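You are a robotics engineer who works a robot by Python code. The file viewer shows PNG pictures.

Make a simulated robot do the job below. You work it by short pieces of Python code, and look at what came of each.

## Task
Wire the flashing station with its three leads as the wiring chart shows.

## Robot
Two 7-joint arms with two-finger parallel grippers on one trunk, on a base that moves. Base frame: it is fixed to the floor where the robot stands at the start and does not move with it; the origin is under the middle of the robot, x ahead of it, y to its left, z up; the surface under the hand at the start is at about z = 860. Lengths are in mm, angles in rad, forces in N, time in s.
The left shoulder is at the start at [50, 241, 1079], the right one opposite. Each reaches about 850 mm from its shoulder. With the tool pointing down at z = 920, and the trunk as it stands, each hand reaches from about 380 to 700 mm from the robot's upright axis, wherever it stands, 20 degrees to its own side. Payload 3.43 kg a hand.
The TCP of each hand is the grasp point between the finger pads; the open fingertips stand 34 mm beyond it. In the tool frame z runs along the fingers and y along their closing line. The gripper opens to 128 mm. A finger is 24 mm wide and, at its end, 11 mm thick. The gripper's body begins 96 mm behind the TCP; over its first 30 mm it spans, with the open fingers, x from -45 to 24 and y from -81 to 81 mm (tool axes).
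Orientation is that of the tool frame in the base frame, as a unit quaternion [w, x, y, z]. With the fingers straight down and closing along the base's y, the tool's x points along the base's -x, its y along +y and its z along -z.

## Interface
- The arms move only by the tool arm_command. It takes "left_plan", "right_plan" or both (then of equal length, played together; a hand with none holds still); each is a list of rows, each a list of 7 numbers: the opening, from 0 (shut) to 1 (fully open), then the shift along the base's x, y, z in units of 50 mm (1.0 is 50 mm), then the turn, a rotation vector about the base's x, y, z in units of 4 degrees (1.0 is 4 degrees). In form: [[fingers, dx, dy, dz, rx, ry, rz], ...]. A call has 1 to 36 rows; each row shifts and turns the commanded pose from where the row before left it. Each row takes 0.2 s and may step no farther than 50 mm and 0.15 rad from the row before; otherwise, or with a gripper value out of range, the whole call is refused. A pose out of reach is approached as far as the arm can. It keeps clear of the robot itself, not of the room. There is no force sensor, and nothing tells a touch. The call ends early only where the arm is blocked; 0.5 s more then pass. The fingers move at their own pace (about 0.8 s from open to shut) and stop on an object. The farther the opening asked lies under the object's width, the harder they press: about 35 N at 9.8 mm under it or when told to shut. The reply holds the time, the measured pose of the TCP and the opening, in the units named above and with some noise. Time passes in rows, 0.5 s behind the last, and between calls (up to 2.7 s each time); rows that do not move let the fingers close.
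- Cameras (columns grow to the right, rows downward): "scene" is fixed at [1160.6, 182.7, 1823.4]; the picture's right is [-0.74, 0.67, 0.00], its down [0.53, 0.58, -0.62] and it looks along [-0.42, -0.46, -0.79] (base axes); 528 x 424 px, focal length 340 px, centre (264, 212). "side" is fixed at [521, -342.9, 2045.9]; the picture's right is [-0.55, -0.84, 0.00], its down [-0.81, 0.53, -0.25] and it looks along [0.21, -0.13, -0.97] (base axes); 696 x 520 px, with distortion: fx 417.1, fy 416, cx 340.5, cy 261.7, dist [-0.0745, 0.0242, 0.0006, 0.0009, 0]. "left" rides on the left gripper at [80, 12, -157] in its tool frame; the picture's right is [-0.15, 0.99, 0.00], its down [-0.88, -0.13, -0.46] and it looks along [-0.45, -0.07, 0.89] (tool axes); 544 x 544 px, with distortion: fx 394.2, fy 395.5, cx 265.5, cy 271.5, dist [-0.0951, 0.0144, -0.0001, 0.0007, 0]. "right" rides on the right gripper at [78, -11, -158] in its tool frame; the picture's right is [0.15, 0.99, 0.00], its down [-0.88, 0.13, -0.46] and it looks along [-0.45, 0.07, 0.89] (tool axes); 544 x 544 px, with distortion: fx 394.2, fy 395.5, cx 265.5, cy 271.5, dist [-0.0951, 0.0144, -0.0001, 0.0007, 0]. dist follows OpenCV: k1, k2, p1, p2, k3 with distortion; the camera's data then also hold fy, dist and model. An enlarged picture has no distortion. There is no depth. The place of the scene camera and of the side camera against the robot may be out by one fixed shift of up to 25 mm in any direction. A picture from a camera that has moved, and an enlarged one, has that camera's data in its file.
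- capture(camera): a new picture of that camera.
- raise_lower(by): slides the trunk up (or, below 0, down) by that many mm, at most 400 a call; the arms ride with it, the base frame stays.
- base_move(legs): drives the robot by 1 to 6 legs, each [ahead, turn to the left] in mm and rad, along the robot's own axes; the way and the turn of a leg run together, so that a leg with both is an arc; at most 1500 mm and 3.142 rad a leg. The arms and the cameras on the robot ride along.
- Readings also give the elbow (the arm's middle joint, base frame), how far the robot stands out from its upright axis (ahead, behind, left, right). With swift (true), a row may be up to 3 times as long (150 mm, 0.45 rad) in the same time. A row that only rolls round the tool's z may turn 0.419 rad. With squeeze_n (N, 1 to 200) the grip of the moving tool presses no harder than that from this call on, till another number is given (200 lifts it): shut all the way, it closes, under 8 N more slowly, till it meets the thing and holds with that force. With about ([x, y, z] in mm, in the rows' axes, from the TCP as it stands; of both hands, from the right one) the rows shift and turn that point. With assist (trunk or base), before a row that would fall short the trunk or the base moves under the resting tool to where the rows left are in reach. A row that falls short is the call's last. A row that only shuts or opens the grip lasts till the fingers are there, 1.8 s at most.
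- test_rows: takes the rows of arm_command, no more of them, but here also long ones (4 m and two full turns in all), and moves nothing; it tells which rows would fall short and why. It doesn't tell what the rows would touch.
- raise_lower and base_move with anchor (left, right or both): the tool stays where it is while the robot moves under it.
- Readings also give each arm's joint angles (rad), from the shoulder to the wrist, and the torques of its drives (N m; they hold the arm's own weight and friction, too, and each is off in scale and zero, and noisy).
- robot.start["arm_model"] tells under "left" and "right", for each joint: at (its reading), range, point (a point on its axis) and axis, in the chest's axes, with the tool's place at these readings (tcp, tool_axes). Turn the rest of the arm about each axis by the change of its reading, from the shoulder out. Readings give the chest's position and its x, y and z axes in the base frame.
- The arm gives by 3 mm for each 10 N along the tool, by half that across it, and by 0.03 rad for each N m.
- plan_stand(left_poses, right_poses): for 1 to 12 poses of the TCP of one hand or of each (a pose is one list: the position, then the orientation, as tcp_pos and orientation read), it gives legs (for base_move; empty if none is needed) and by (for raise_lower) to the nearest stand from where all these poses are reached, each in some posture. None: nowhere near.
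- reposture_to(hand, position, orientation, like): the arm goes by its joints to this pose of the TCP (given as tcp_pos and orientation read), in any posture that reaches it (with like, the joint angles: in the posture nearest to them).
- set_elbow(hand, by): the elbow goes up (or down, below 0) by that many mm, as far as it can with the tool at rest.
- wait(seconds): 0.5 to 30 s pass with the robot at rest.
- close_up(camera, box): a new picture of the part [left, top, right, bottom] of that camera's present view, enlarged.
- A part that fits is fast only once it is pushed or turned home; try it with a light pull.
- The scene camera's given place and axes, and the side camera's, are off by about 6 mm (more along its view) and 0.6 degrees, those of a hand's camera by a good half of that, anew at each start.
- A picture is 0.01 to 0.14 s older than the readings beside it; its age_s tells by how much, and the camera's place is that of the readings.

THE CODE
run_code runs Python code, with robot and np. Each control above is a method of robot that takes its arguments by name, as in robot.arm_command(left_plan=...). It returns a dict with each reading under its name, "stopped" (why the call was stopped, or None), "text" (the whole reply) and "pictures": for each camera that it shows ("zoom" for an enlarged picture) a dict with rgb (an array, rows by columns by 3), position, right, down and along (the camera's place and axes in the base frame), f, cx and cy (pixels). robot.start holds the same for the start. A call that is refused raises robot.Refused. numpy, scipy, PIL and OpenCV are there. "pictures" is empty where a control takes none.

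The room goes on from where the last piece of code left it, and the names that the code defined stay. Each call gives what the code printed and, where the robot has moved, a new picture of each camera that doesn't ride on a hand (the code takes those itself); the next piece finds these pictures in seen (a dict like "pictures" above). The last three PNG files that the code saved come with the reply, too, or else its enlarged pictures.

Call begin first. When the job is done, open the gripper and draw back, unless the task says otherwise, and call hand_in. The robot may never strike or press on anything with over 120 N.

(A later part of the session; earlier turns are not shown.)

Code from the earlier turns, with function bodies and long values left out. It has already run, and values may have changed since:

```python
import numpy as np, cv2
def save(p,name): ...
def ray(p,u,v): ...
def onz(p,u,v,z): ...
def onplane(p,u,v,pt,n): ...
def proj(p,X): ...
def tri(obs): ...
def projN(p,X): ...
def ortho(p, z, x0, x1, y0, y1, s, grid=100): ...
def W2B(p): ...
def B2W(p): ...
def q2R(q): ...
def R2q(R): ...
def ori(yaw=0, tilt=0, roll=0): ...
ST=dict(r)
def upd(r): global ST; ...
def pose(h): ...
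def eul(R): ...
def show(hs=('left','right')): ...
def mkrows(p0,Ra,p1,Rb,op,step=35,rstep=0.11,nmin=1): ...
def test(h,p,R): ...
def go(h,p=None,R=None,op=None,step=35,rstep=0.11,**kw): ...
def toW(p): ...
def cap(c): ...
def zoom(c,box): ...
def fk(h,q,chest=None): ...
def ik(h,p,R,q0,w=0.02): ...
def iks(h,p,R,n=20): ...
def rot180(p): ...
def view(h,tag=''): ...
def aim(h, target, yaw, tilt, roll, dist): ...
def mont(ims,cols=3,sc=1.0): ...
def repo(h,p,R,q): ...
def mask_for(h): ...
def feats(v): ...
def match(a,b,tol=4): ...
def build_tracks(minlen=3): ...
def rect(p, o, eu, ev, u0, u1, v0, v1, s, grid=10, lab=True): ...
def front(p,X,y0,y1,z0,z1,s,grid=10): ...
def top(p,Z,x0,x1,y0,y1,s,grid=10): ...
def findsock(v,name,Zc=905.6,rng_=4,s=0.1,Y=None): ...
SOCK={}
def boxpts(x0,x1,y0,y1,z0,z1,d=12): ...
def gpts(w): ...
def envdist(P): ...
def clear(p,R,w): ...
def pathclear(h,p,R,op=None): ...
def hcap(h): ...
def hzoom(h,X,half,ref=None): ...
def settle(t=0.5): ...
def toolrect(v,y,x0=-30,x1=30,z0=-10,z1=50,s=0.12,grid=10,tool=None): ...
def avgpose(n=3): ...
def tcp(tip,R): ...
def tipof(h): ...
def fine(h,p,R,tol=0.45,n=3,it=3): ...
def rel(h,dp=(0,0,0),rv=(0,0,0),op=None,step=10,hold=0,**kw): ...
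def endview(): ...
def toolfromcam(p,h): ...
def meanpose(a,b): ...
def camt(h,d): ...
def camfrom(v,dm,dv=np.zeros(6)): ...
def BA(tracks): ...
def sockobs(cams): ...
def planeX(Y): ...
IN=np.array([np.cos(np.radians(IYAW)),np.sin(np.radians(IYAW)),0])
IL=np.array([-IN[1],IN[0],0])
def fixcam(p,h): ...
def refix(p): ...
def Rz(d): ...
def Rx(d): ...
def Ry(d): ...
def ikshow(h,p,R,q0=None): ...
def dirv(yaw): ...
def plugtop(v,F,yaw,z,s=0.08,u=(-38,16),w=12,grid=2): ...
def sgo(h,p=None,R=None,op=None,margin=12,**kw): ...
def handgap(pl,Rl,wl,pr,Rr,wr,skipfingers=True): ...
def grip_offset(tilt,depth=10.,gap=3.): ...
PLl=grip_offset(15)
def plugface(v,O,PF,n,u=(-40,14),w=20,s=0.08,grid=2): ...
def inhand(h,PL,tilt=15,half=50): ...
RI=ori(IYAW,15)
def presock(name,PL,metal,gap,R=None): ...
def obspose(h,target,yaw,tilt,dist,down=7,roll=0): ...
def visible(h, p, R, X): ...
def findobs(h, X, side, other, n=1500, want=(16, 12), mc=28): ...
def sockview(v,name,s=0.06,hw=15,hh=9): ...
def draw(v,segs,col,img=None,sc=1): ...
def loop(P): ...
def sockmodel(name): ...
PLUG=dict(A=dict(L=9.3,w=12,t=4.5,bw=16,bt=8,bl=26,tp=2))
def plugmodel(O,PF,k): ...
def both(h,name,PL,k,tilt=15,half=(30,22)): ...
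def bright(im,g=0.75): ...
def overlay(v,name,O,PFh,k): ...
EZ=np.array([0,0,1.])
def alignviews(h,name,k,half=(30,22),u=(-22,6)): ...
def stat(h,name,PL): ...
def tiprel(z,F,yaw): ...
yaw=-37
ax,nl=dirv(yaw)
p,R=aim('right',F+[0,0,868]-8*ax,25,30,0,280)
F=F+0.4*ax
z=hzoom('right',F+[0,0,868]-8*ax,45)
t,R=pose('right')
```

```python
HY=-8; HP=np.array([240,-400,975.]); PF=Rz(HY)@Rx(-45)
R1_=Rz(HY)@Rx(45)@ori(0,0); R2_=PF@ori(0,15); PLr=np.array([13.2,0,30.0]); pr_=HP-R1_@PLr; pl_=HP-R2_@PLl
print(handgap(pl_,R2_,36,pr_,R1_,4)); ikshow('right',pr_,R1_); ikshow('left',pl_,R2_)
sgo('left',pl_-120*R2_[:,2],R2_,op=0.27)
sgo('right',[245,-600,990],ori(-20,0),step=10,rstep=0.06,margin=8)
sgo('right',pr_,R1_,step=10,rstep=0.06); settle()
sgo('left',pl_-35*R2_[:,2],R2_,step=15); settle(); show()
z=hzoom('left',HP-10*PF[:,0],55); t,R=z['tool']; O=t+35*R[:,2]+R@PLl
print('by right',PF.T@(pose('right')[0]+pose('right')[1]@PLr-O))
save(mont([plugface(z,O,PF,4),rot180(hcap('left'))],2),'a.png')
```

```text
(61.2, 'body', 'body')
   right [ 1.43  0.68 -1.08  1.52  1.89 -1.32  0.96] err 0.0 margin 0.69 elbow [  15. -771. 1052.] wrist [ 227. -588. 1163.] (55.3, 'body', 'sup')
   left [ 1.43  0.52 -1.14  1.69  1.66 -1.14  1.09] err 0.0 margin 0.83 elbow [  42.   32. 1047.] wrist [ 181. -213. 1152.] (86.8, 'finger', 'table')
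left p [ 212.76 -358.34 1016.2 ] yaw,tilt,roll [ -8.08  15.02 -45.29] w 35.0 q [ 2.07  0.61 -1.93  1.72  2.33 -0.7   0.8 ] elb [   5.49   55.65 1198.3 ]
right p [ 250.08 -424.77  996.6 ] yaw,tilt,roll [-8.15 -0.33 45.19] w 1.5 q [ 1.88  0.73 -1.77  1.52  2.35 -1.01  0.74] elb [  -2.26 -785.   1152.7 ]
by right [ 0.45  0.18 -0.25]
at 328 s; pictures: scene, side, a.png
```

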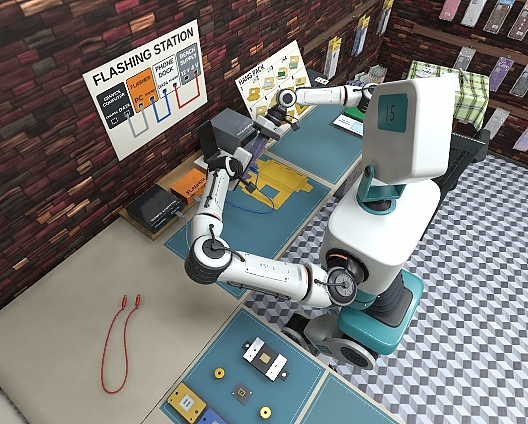

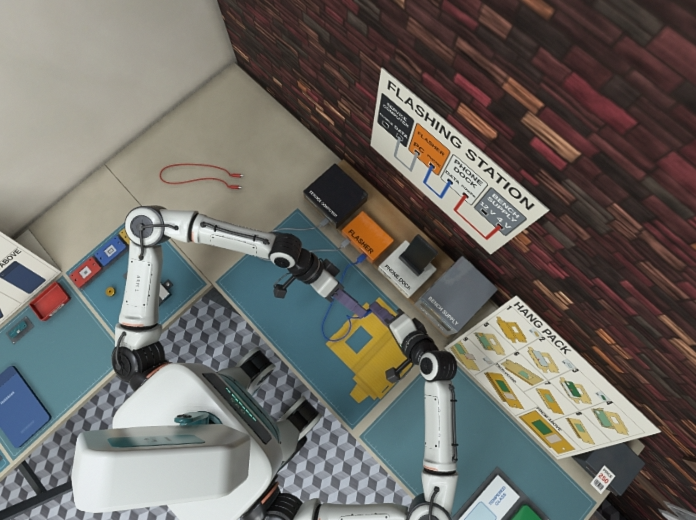

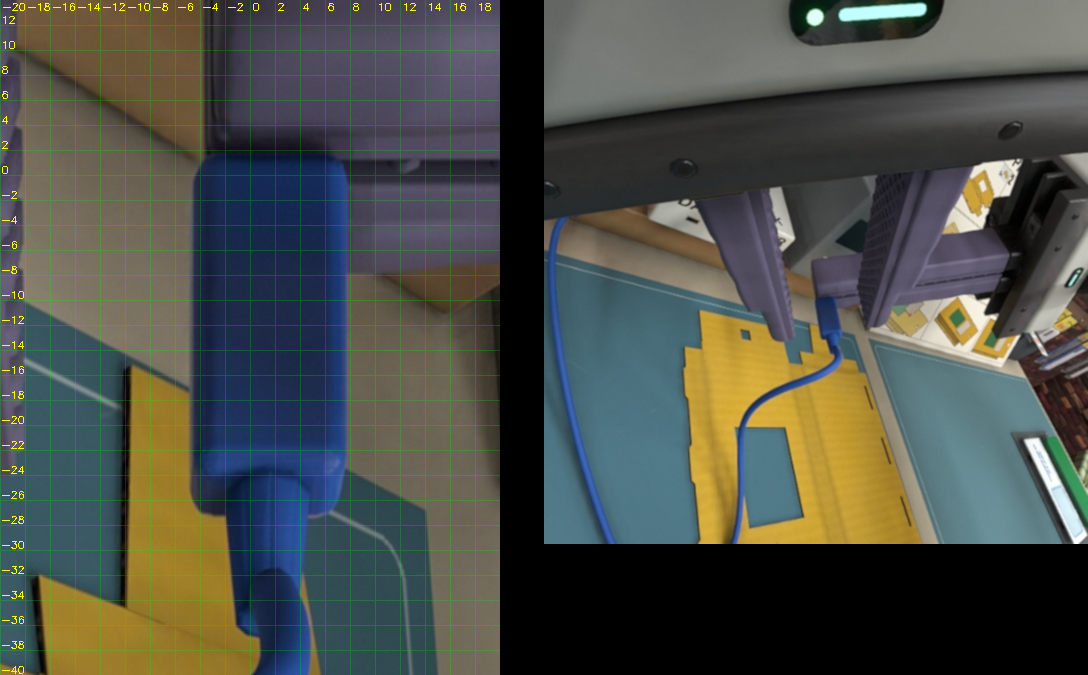

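```python
rel('left',35*R2_[:,2]+PF@np.array([0.0,-1.6,0.0]),step=7,op=0.19,hold=1)
z,O,PFh=inhand('left',PLl); print('by right',PF.T@(pose('right')[0]+pose('right')[1]@PLr-O))
save(mont([plugface(z,O,PFh,4),rot180(z)],2),'a.png')
```

```text
by right [-1.17  2.32  0.72]
at 330 s; pictures: scene, side, a.png
```

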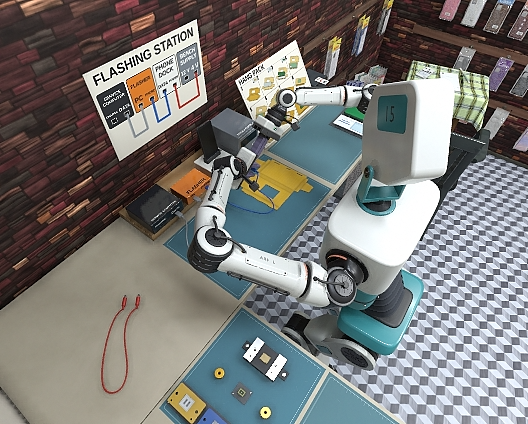

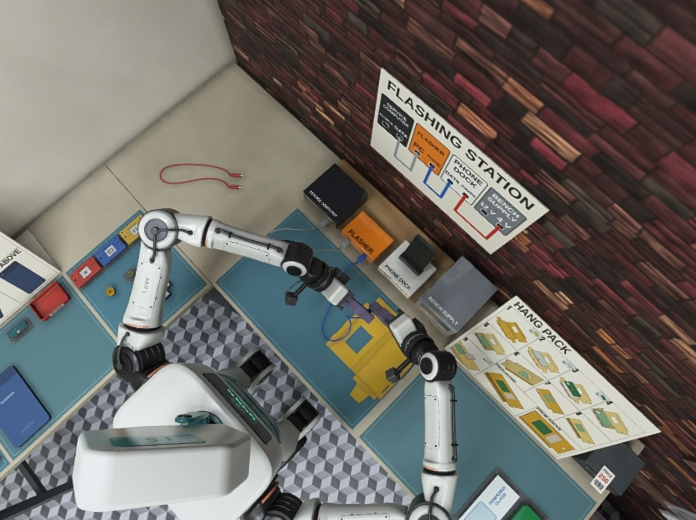

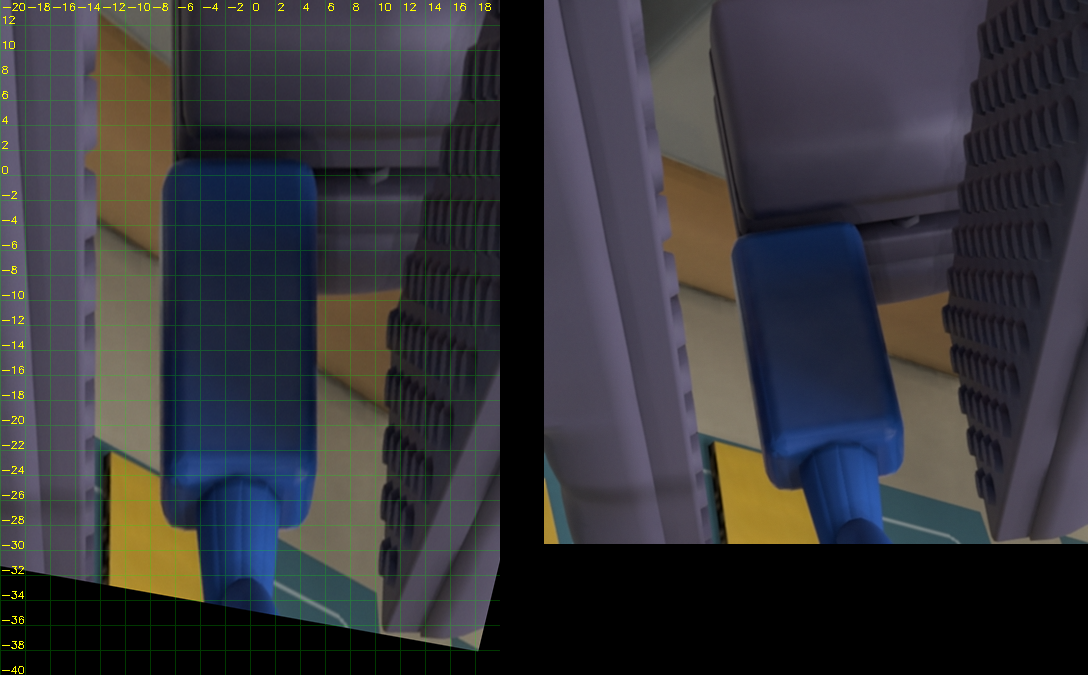

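```python
rel('left',PF@np.array([0,0.6,0]),hold=1); rel('left',op=0.08,hold=2); rel('left',op=0.0,hold=2); print(ST['left_gripper_width'])
assert 9<ST['left_gripper_width']<12.5
rel('right',op=0.2,hold=2); rel('right',-40*R1_[:,2]+6*PF[:,0],step=10)
z,O,PFh=inhand('left',PLl); i1=plugface(z,O,PFh,4)
PL2=PLl+ori(0,15).T@np.array([1.0,0,0.5])
sgo('right',[190,-580,1050],ori(40,20),op=0.0)
sgo('left',presock('dDATA',PL2,6.5,45)+[0,0,20],RI,step=12,rstep=0.07)
po,Ro=findobs('right',SOCK['dDATA']-5*IN,-1,(presock('dDATA',PL2,6.5,-9),RI,30),want=(18,16),n=3000)
show(); print(pathclear('right',po,Ro))
save(mont([i1,zoom('side',[290,250,490,450])['rgb']],2),'a.png')
```

```text
11.1
obs [ 225.07 -496.28  936.  ] yaw,tilt 95 44 az,el,L 18 16 332 (30.4, 'body', 'sup') (81.6, 'body', 'body') elbow [ -14. -804. 1032.] wrist [ 239. -660. 1105.]
left p [ 274.02 -359.99  948.6 ] yaw,tilt,roll [-0.83 14.77 -0.03] w 11.1 q [ 2.16 -0.02 -2.18  1.22  2.14 -1.15  1.  ] elb [  26.03 -134.66 1240.9 ]
right p [ 190.07 -578.14 1047.3 ] yaw,tilt,roll [40.18 19.77 -0.13] w 0.0 q [ 2.18  0.97 -1.74  1.79  1.93 -1.48  0.14] elb [ -75.5 -835.4 1186.4]
(30.4, 'body', 'sup')
at 341 s; pictures: scene, side, a.png
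```

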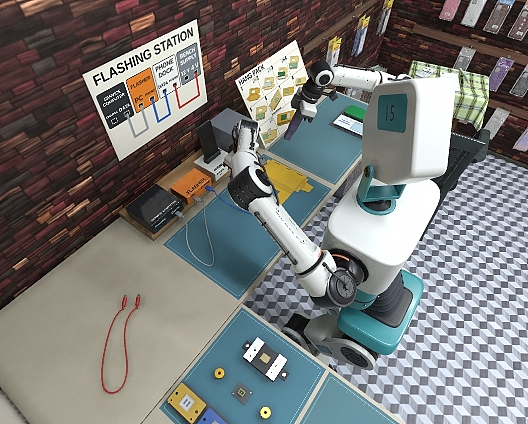

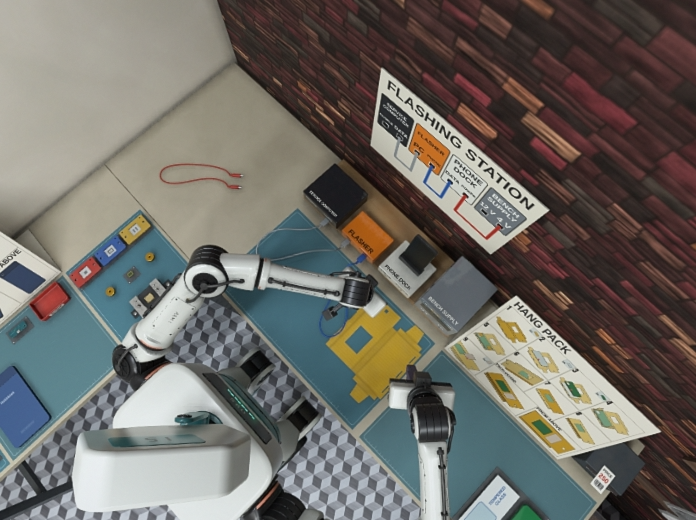

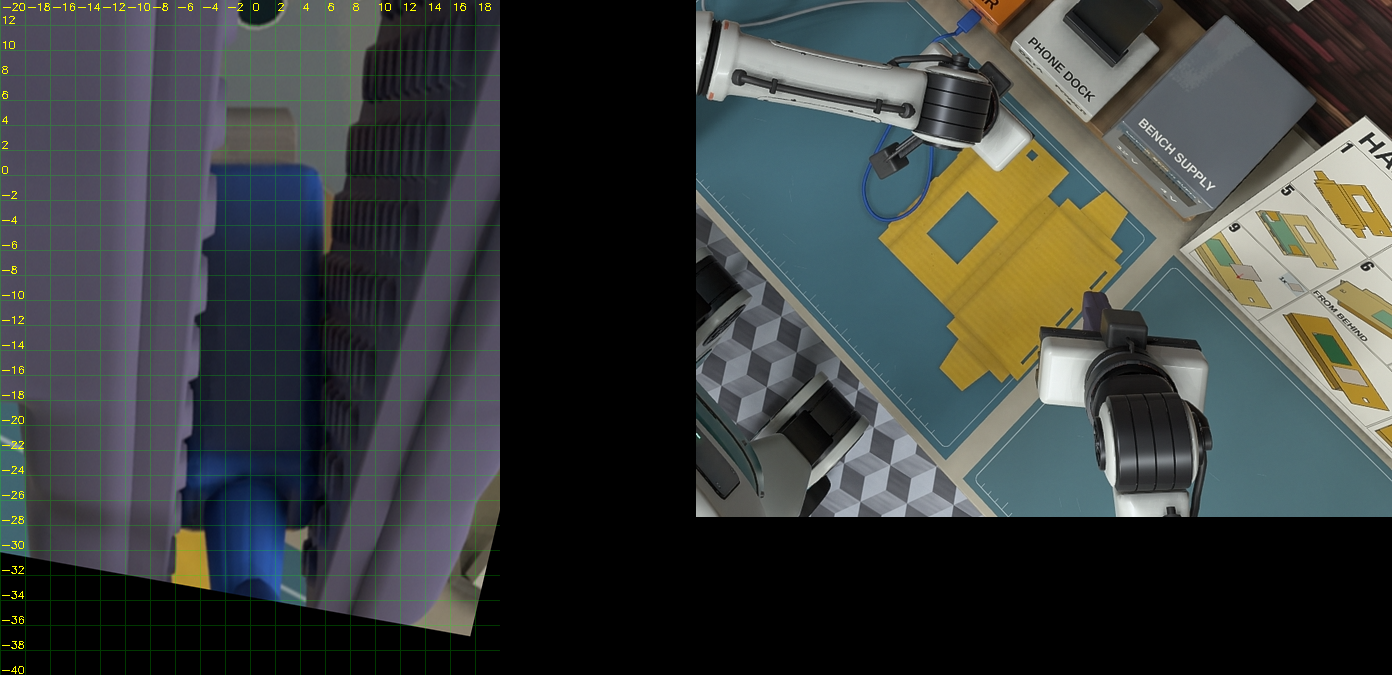

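```python
sgo('right',po,Ro,step=20)
sgo('left',presock('dDATA',PL2,6.5,8),RI,step=8,margin=8); settle(); show(); stat('left','dDATA',PL2)
save(alignviews('left','dDATA','C',half=(26,20)),'a.png')
```

```text
a turn about the tool's z of: [4.363, -1.92]
trunk travel left (down, up): [-250.0, 151.0]
robot x, y, heading: [524.2, 38.2, -1.362]
stands out: [585.0, 280.0, 301.0, 527.0]
chest position: [523.7, 39.3, 1075.5]
chest axes: [[0.2027, -0.9792, 0.0002], [0.9792, 0.2027, 0.0], [-0.0001, 0.0002, 1.0]]
Traceback (most recent call last):
  File "code81", line 2, in <module>
    sgo('right',po,Ro,step=20)
    ~~~^^^^^^^^^^^^^^^^^^^^^^^
  File "code40", line 9, in sgo
    if np.linalg.norm(p1-p)>5 or Rot.from_matrix(Rb@R.T).magnitude()>0.03: print(r['text'][-300:]); raise Exception('fell short %s'%(p1-p))
                                                                                                    ^^^^^^^^^^^^^^^^^^^^^^^^^^^^^^^^^^^^^^^
Exception: fell short [ 0.05 -4.49  2.7 ]
at 343 s; pictures: scene, side
```

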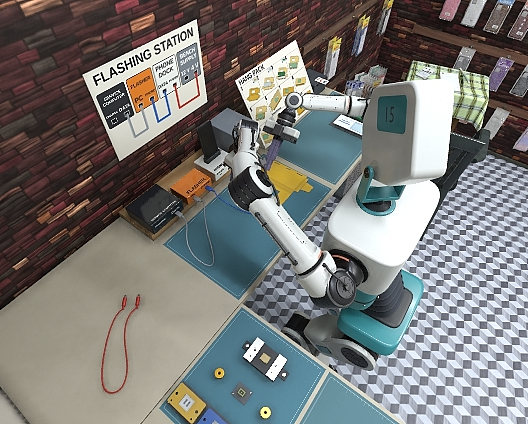

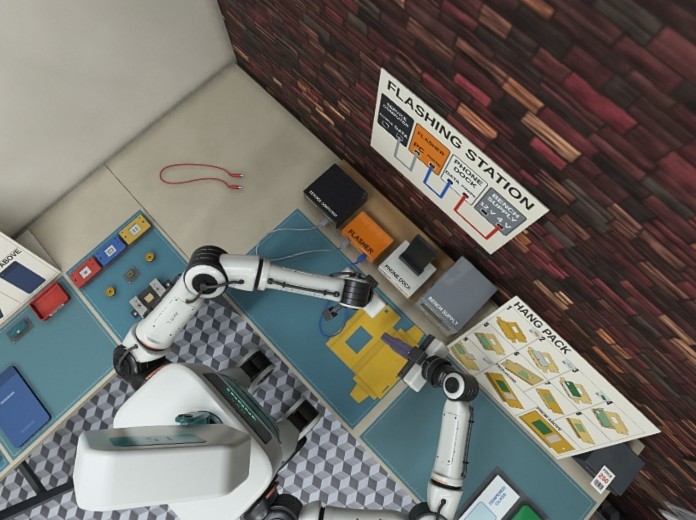

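```python
settle(); print(ST['right_joint torques'],clear(*pose('right'),0))
sgo('left',presock('dDATA',PL2,6.5,8),RI,step=8,margin=8); settle(); show(); stat('left','dDATA',PL2)
save(alignviews('left','dDATA','C',half=(26,20)),'a.png')
```

```text
[18.57, -0.09, 5.7, -0.1, 0.84, 0.24, 0.11] (30.2, 'body', 'sup')
left p [ 313.38 -360.34  927.4 ] yaw,tilt,roll [-0.2  15.14  0.34] w 11.1 q [ 2.05 -0.08 -2.18  1.    2.12 -1.19  0.9 ] elb [  42.79 -147.86 1208.9 ]
right p [ 225.32 -500.81  938.7 ] yaw,tilt,roll [94.77 44.33  0.09] w 0.0 q [ 1.66  0.87 -1.6   1.46  2.32 -1.26 -1.16] elb [ -18.79 -812.81 1094.1 ]
[-13.7    0.53  -1.56] [-0.2  15.14  0.34] [15.32, 2.54, 3.42, -4.03, -0.36, 0.28, -0.04] 11.1
at 346 s; pictures: scene, side, a.png
```

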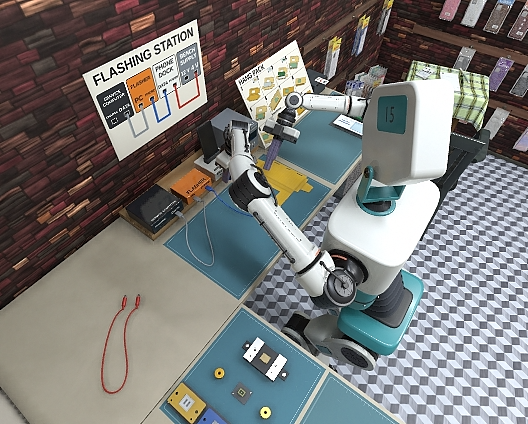

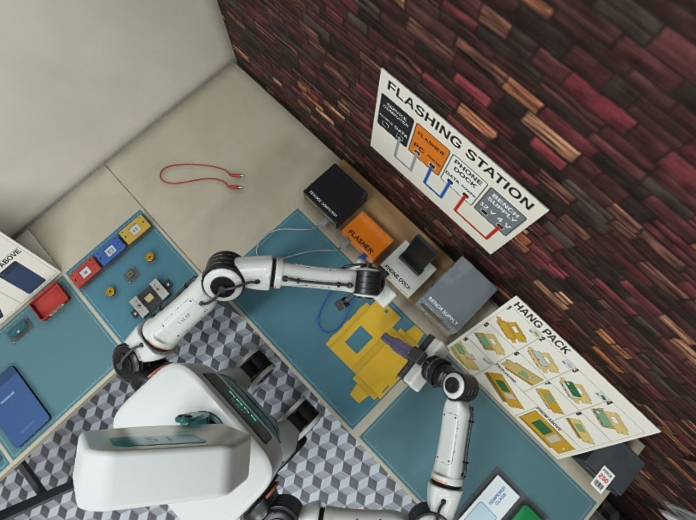

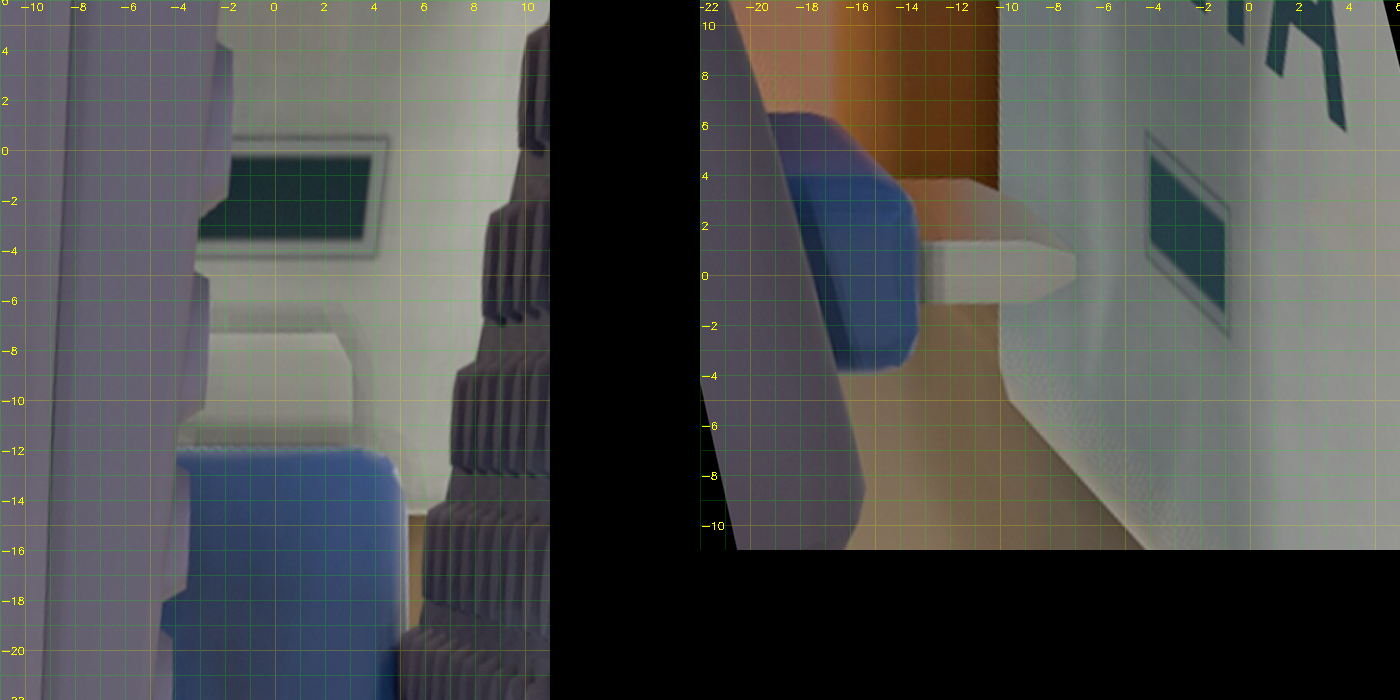

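```python
rel('left',-0.1*IL+0.3*EZ+4.0*IN,rv=[-0.2,0,-0.3],step=1.2,hold=2); stat('left','dDATA',PL2)
save(alignviews('left','dDATA','C',half=(26,20)),'a.png')
```

```text
[-9.26 -0.51 -0.26] [-0.86 15.13  0.27] [15.22, 1.26, 3.53, -4.11, -0.37, 0.28, -0.05] 11.1
at 347 s; pictures: scene, side, a.png
```

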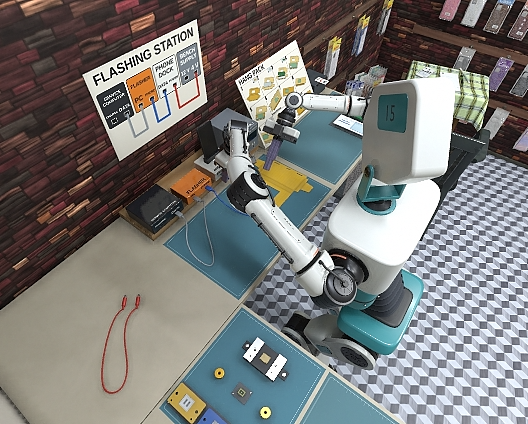

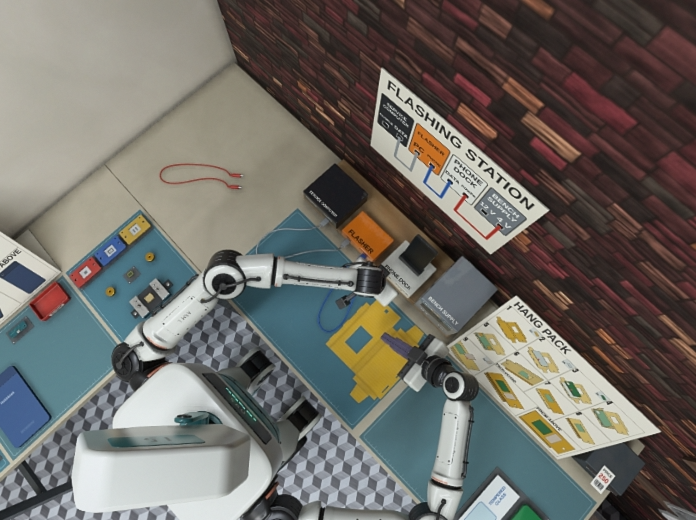

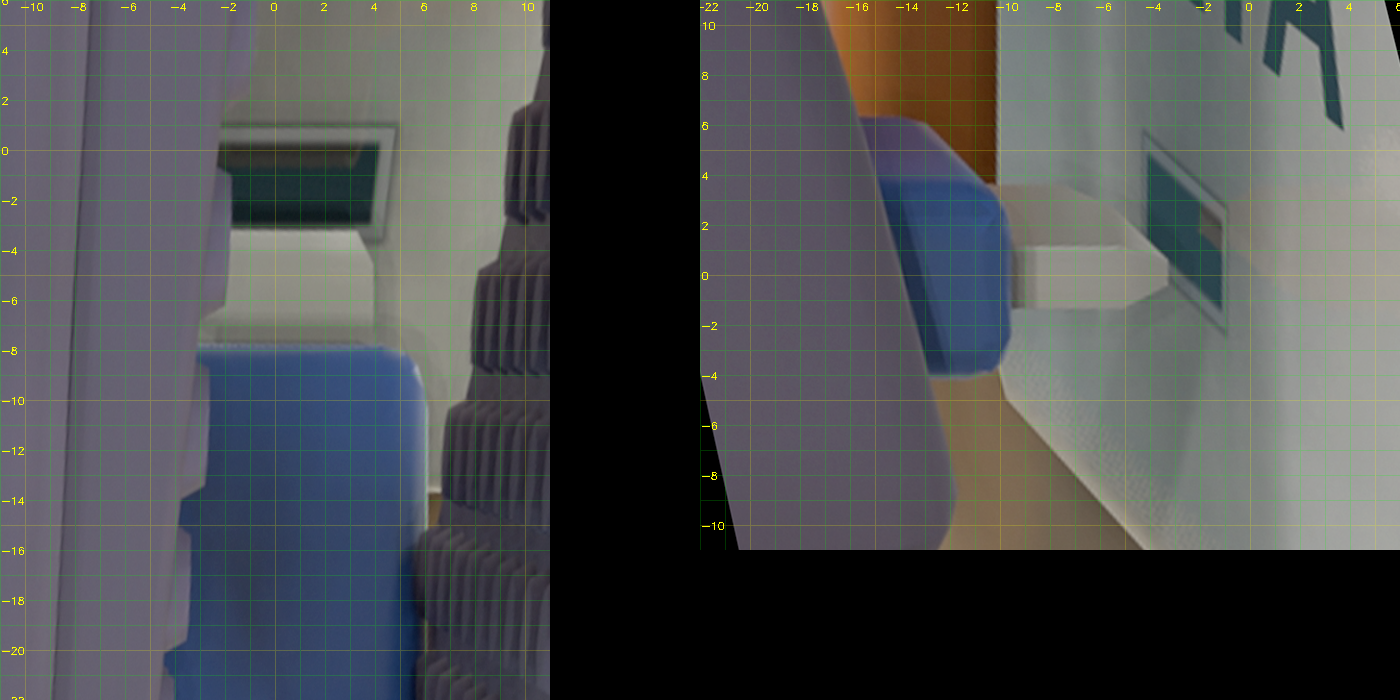

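```python
rel('left',0.1*IL+0.45*EZ+1.2*IN,step=1.2,hold=2); stat('left','dDATA',PL2); i1=alignviews('left','dDATA','C',half=(26,20))
rel('left',4*IN,step=1.0,hold=1); stat('left','dDATA',PL2)
save(np.vstack([i1,alignviews('left','dDATA','C',half=(26,20))]),'a.png')
```

```text
[-8.84  0.02  0.04] [-0.86 15.13  0.27] [15.57, 2.06, 3.67, -3.84, -0.37, 0.31, -0.05] 11.1
[-7.39 -0.1   1.15] [-0.83 14.93 -0.05] [16.06, 2.57, 3.42, -4.69, -1.07, 1.37, -0.04] 11.1
at 349 s; pictures: scene, side, a.png
```

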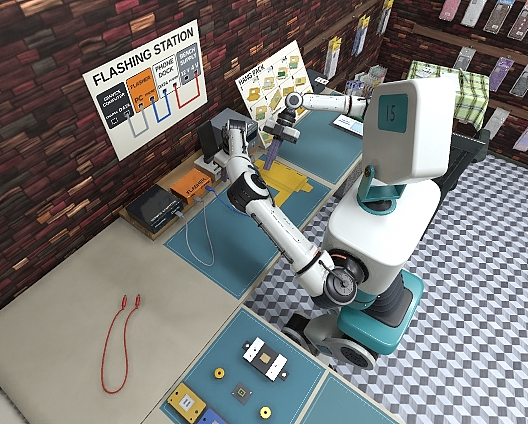

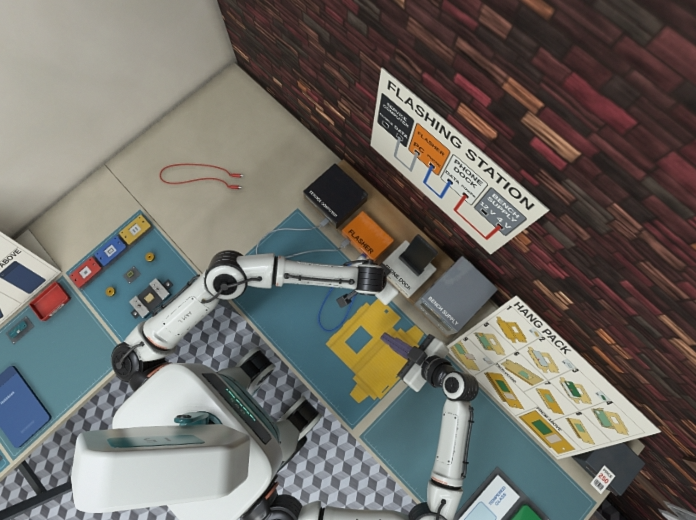

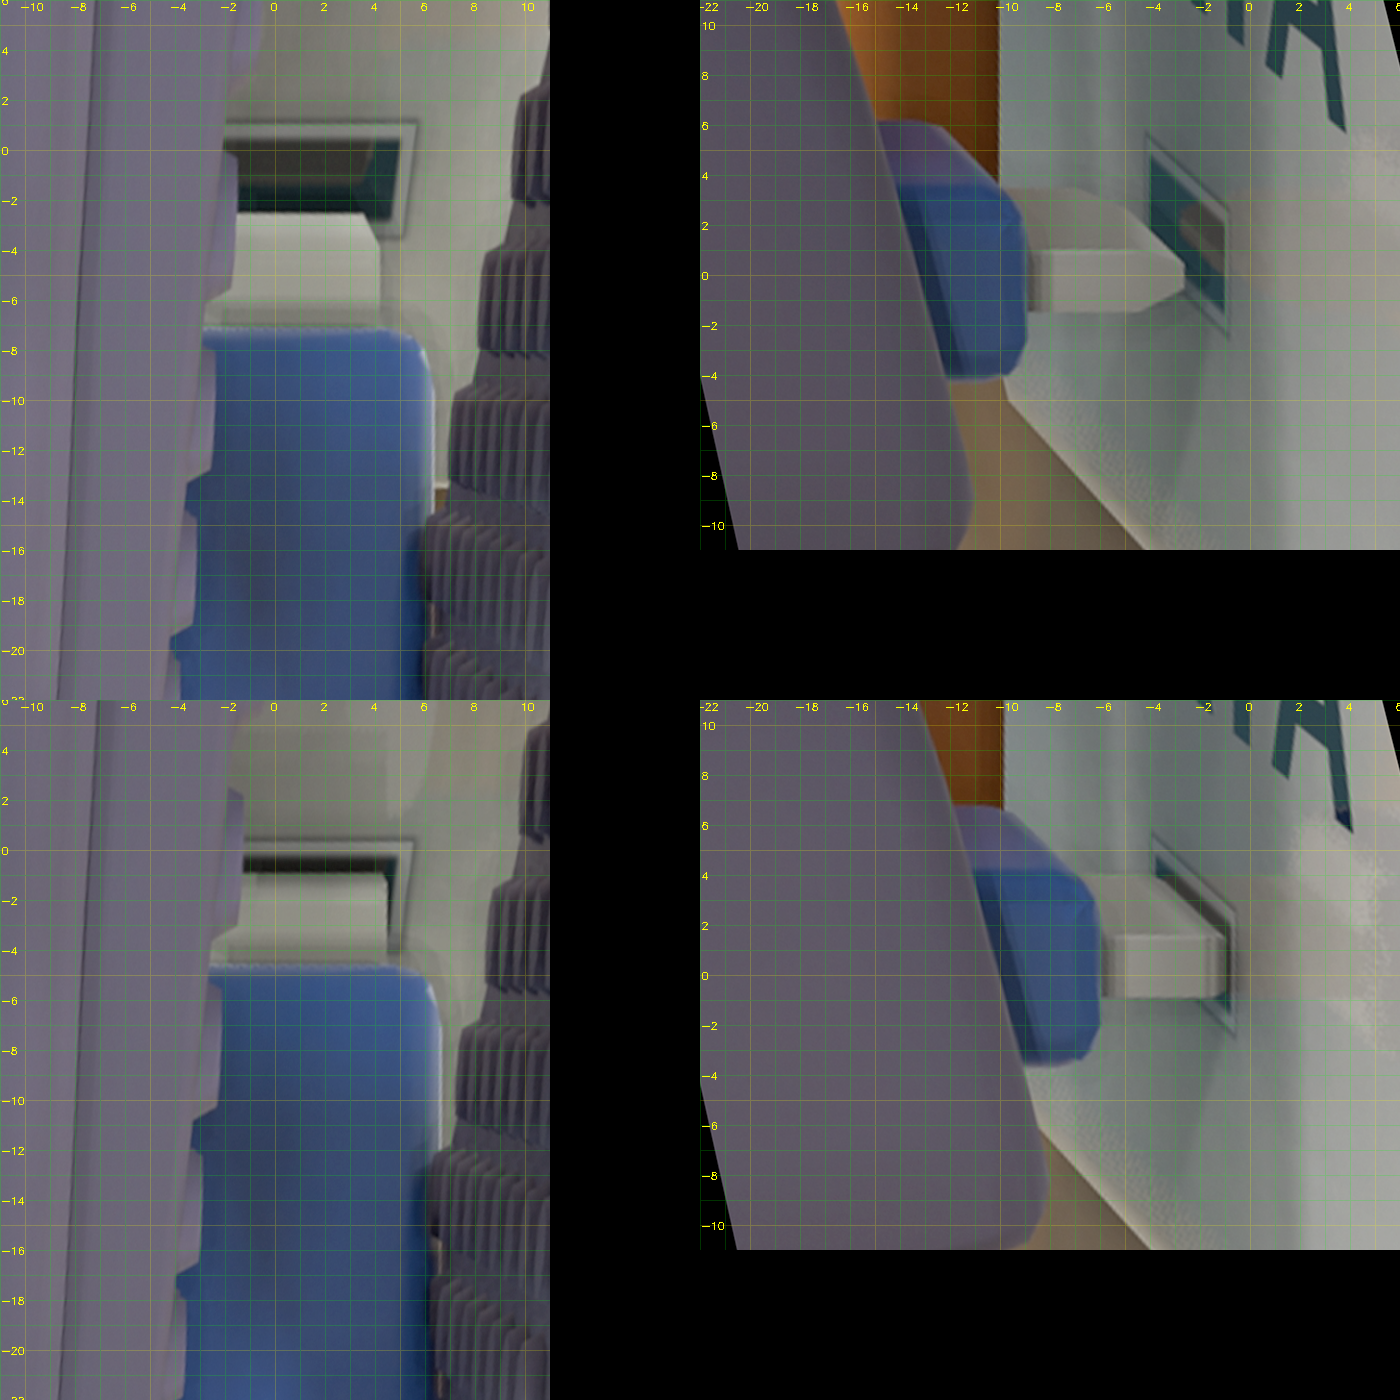

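```python
rel('left',4*IN+0.2*EZ,step=1.0,hold=1); stat('left','dDATA',PL2); i1=alignviews('left','dDATA','C',half=(26,20))
rel('left',4*IN,step=1.0,hold=1); stat('left','dDATA',PL2)
save(np.vstack([i1,alignviews('left','dDATA','C',half=(26,20))]),'a.png')
```

```text
[-4.49 -0.01  1.64] [-0.93 14.43 -0.15] [17.2, 3.2, 2.58, -6.14, -1.83, 2.27, -0.04] 11.1
[-2.04  0.    0.25] [-1.   14.69 -0.08] [16.96, 3.4, 2.25, -5.93, -1.83, 1.98, 0.0] 11.1
at 352 s; pictures: scene, side, a.png
```

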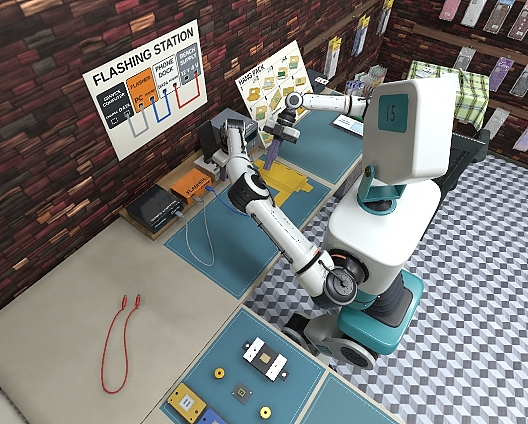

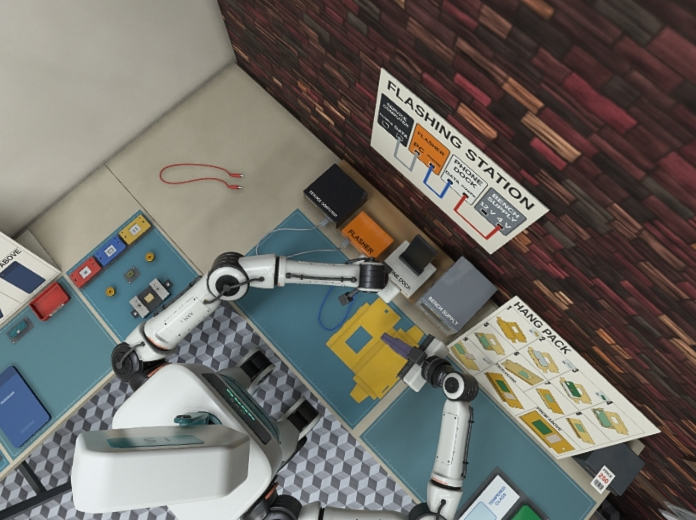

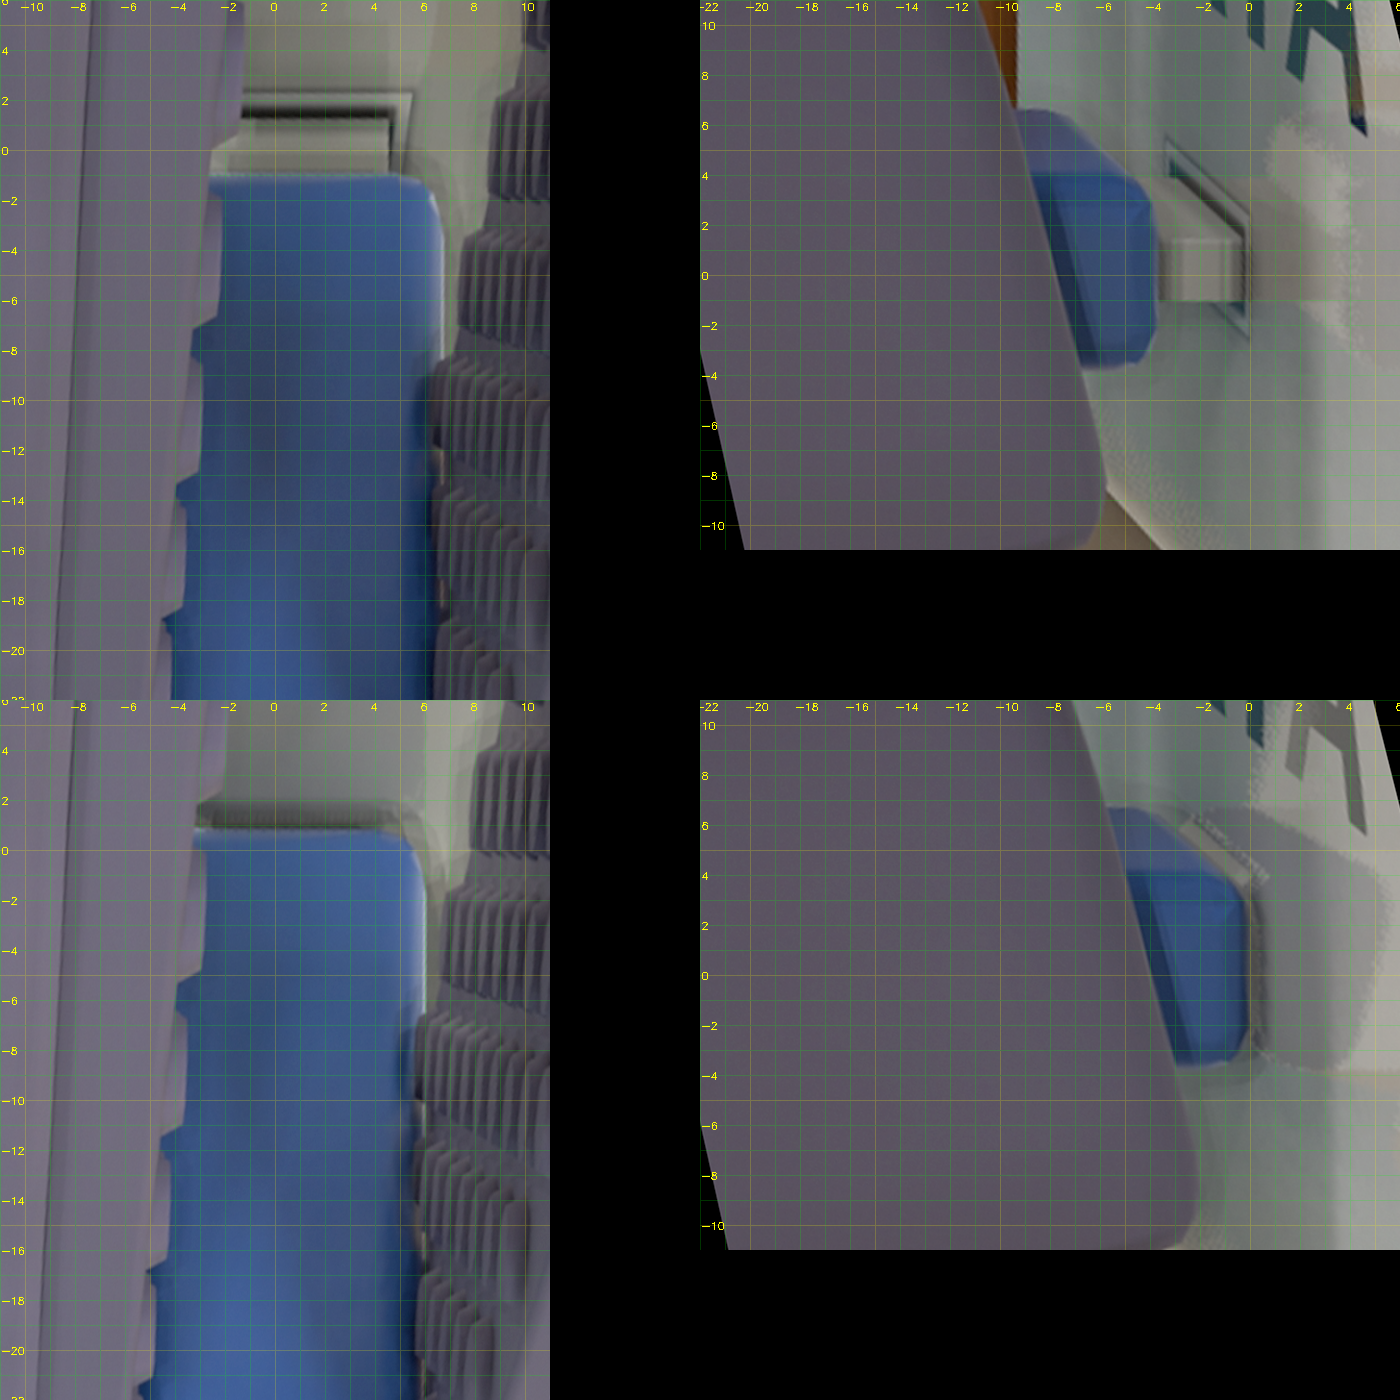

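```python
rel('left',3*IN,step=1.0,hold=1); stat('left','dDATA',PL2); i1=alignviews('left','dDATA','C',half=(26,20))
rel('left',-6*IN,step=1.5,hold=1); stat('left','dDATA',PL2)
rel('left',-2.2*IN,step=1.0,hold=1); stat('left','dDATA',PL2); i2=alignviews('left','dDATA','C',half=(26,20))
rel('left',2.2*IN,step=1.0,hold=1); stat('left','dDATA',PL2); rel('left',op=0.17,hold=2)
rel('left',-3*IN,step=3); rel('left',-50*RI[:,2],step=9)
zb=hzoom('right',SOCK['dDATA']-20*IN+30*IL,50)
save(np.vstack([i1,i2]),'a.png'); save(bright(rot180(zb)),'b.png')
```

```text
[-1.94 -0.07  0.24] [-1.08 14.2  -0.03] [16.95, 4.31, 1.21, -7.24, -2.75, 3.18, -0.06] 11.1
[-1.95  0.01  0.24] [-0.85 14.92 -0.21] [16.47, 2.88, 2.76, -4.97, -1.12, 1.1, -0.09] 11.1
[-1.99 -0.12  0.21] [-1.19 15.31 -0.28] [15.88, 2.92, 2.71, -3.82, -0.56, -0.27, -0.02] 11.1
[-2.   -0.07  0.21] [-0.85 15.08 -0.22] [16.04, 2.19, 2.78, -5.0, -1.0, 0.79, -0.06] 11.1
at 359 s; pictures: scene, side, a.png, b.png
```

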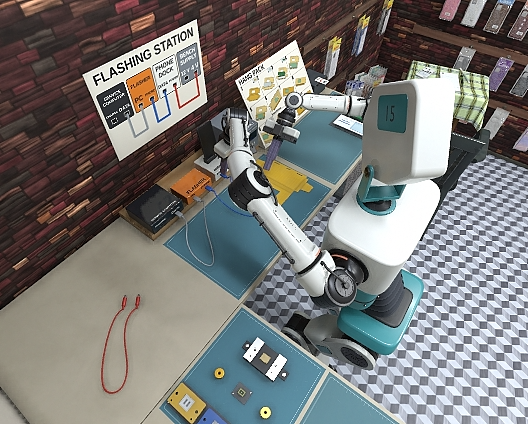

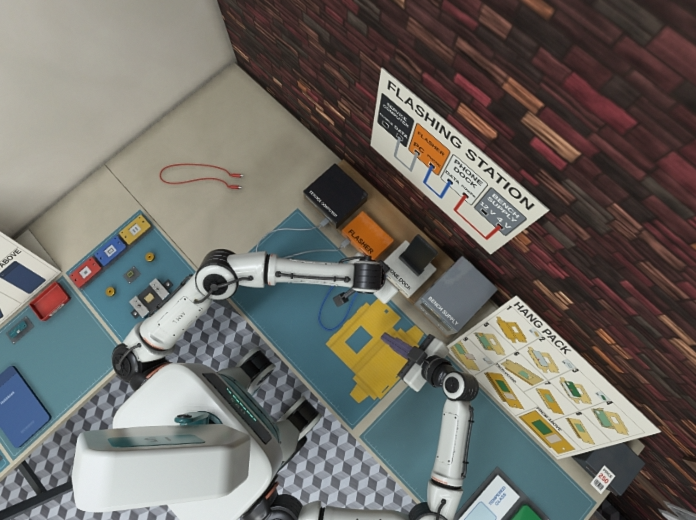

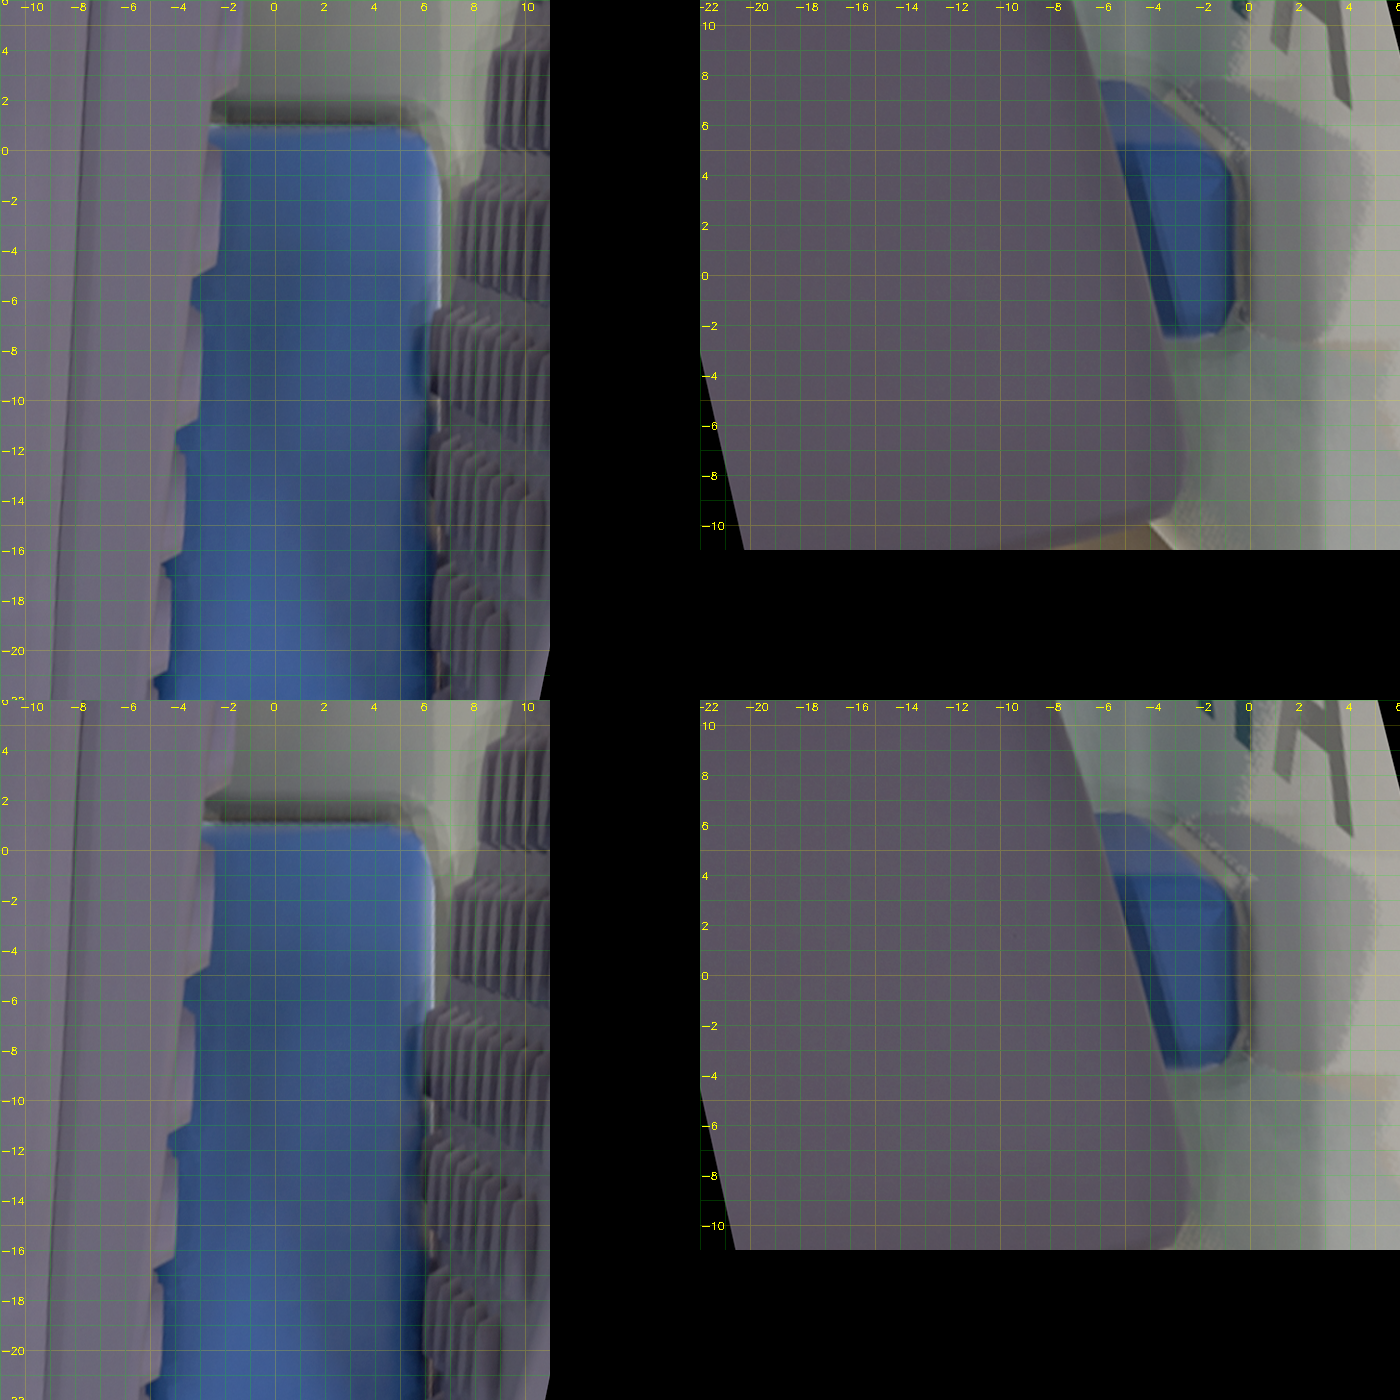

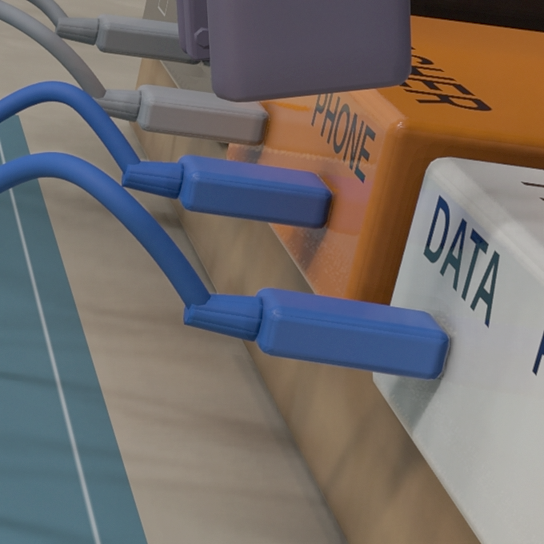

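```python
settle(); show()
sgo('left',[220,-300,1060],ori(-10,20))
sgo('right',[170,-620,1060],ori(30,20))
R=ori(-40,10); p=tcp([235,190,925],R); ikshow('left',p,R); print(pathclear('left',p,R)); test('left',p,R)
```

```text
left p [ 313.45 -358.52  977.4 ] yaw,tilt,roll [-0.85 15.08 -0.22] w 21.3 q [ 2.08 -0.06 -2.09  0.95  2.1  -1.3   0.86] elb [  41.66 -142.52 1219.2 ]
right p [ 226.18 -500.07  938.  ] yaw,tilt,roll [94.9  44.29  0.16] w 0.0 q [ 1.65  0.87 -1.6   1.46  2.32 -1.26 -1.17] elb [ -19.46 -815.02 1093.4 ]
n about the tool's z of: [4.014, -2.443]
trunk travel left (down, up): [-250.0, 151.0]
robot x, y, heading: [524.2, 38.2, -1.362]
stands out: [585.0, 280.0, 381.0, 528.0]
chest position: [522.9, 38.9, 1077.6]
chest axes: [[0.2027, -0.9792, -0.0002], [0.9792, 0.2027, 0.0002], [-0.0001, -0.0002, 1.0]]
Traceback (most recent call last):
  File "code87", line 3, in <module>
    sgo('left',[220,-300,1060],ori(-10,20))
    ~~~^^^^^^^^^^^^^^^^^^^^^^^^^^^^^^^^^^^^
  File "code40", line 9, in sgo
    if np.linalg.norm(p1-p)>5 or Rot.from_matrix(Rb@R.T).magnitude()>0.03: print(r['text'][-300:]); raise Exception('fell short %s'%(p1-p))
                                                                                                    ^^^^^^^^^^^^^^^^^^^^^^^^^^^^^^^^^^^^^^^
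Exception: fell short [-4.61 -2.7   1.  ]
at 360 s; pictures: scene, side
```

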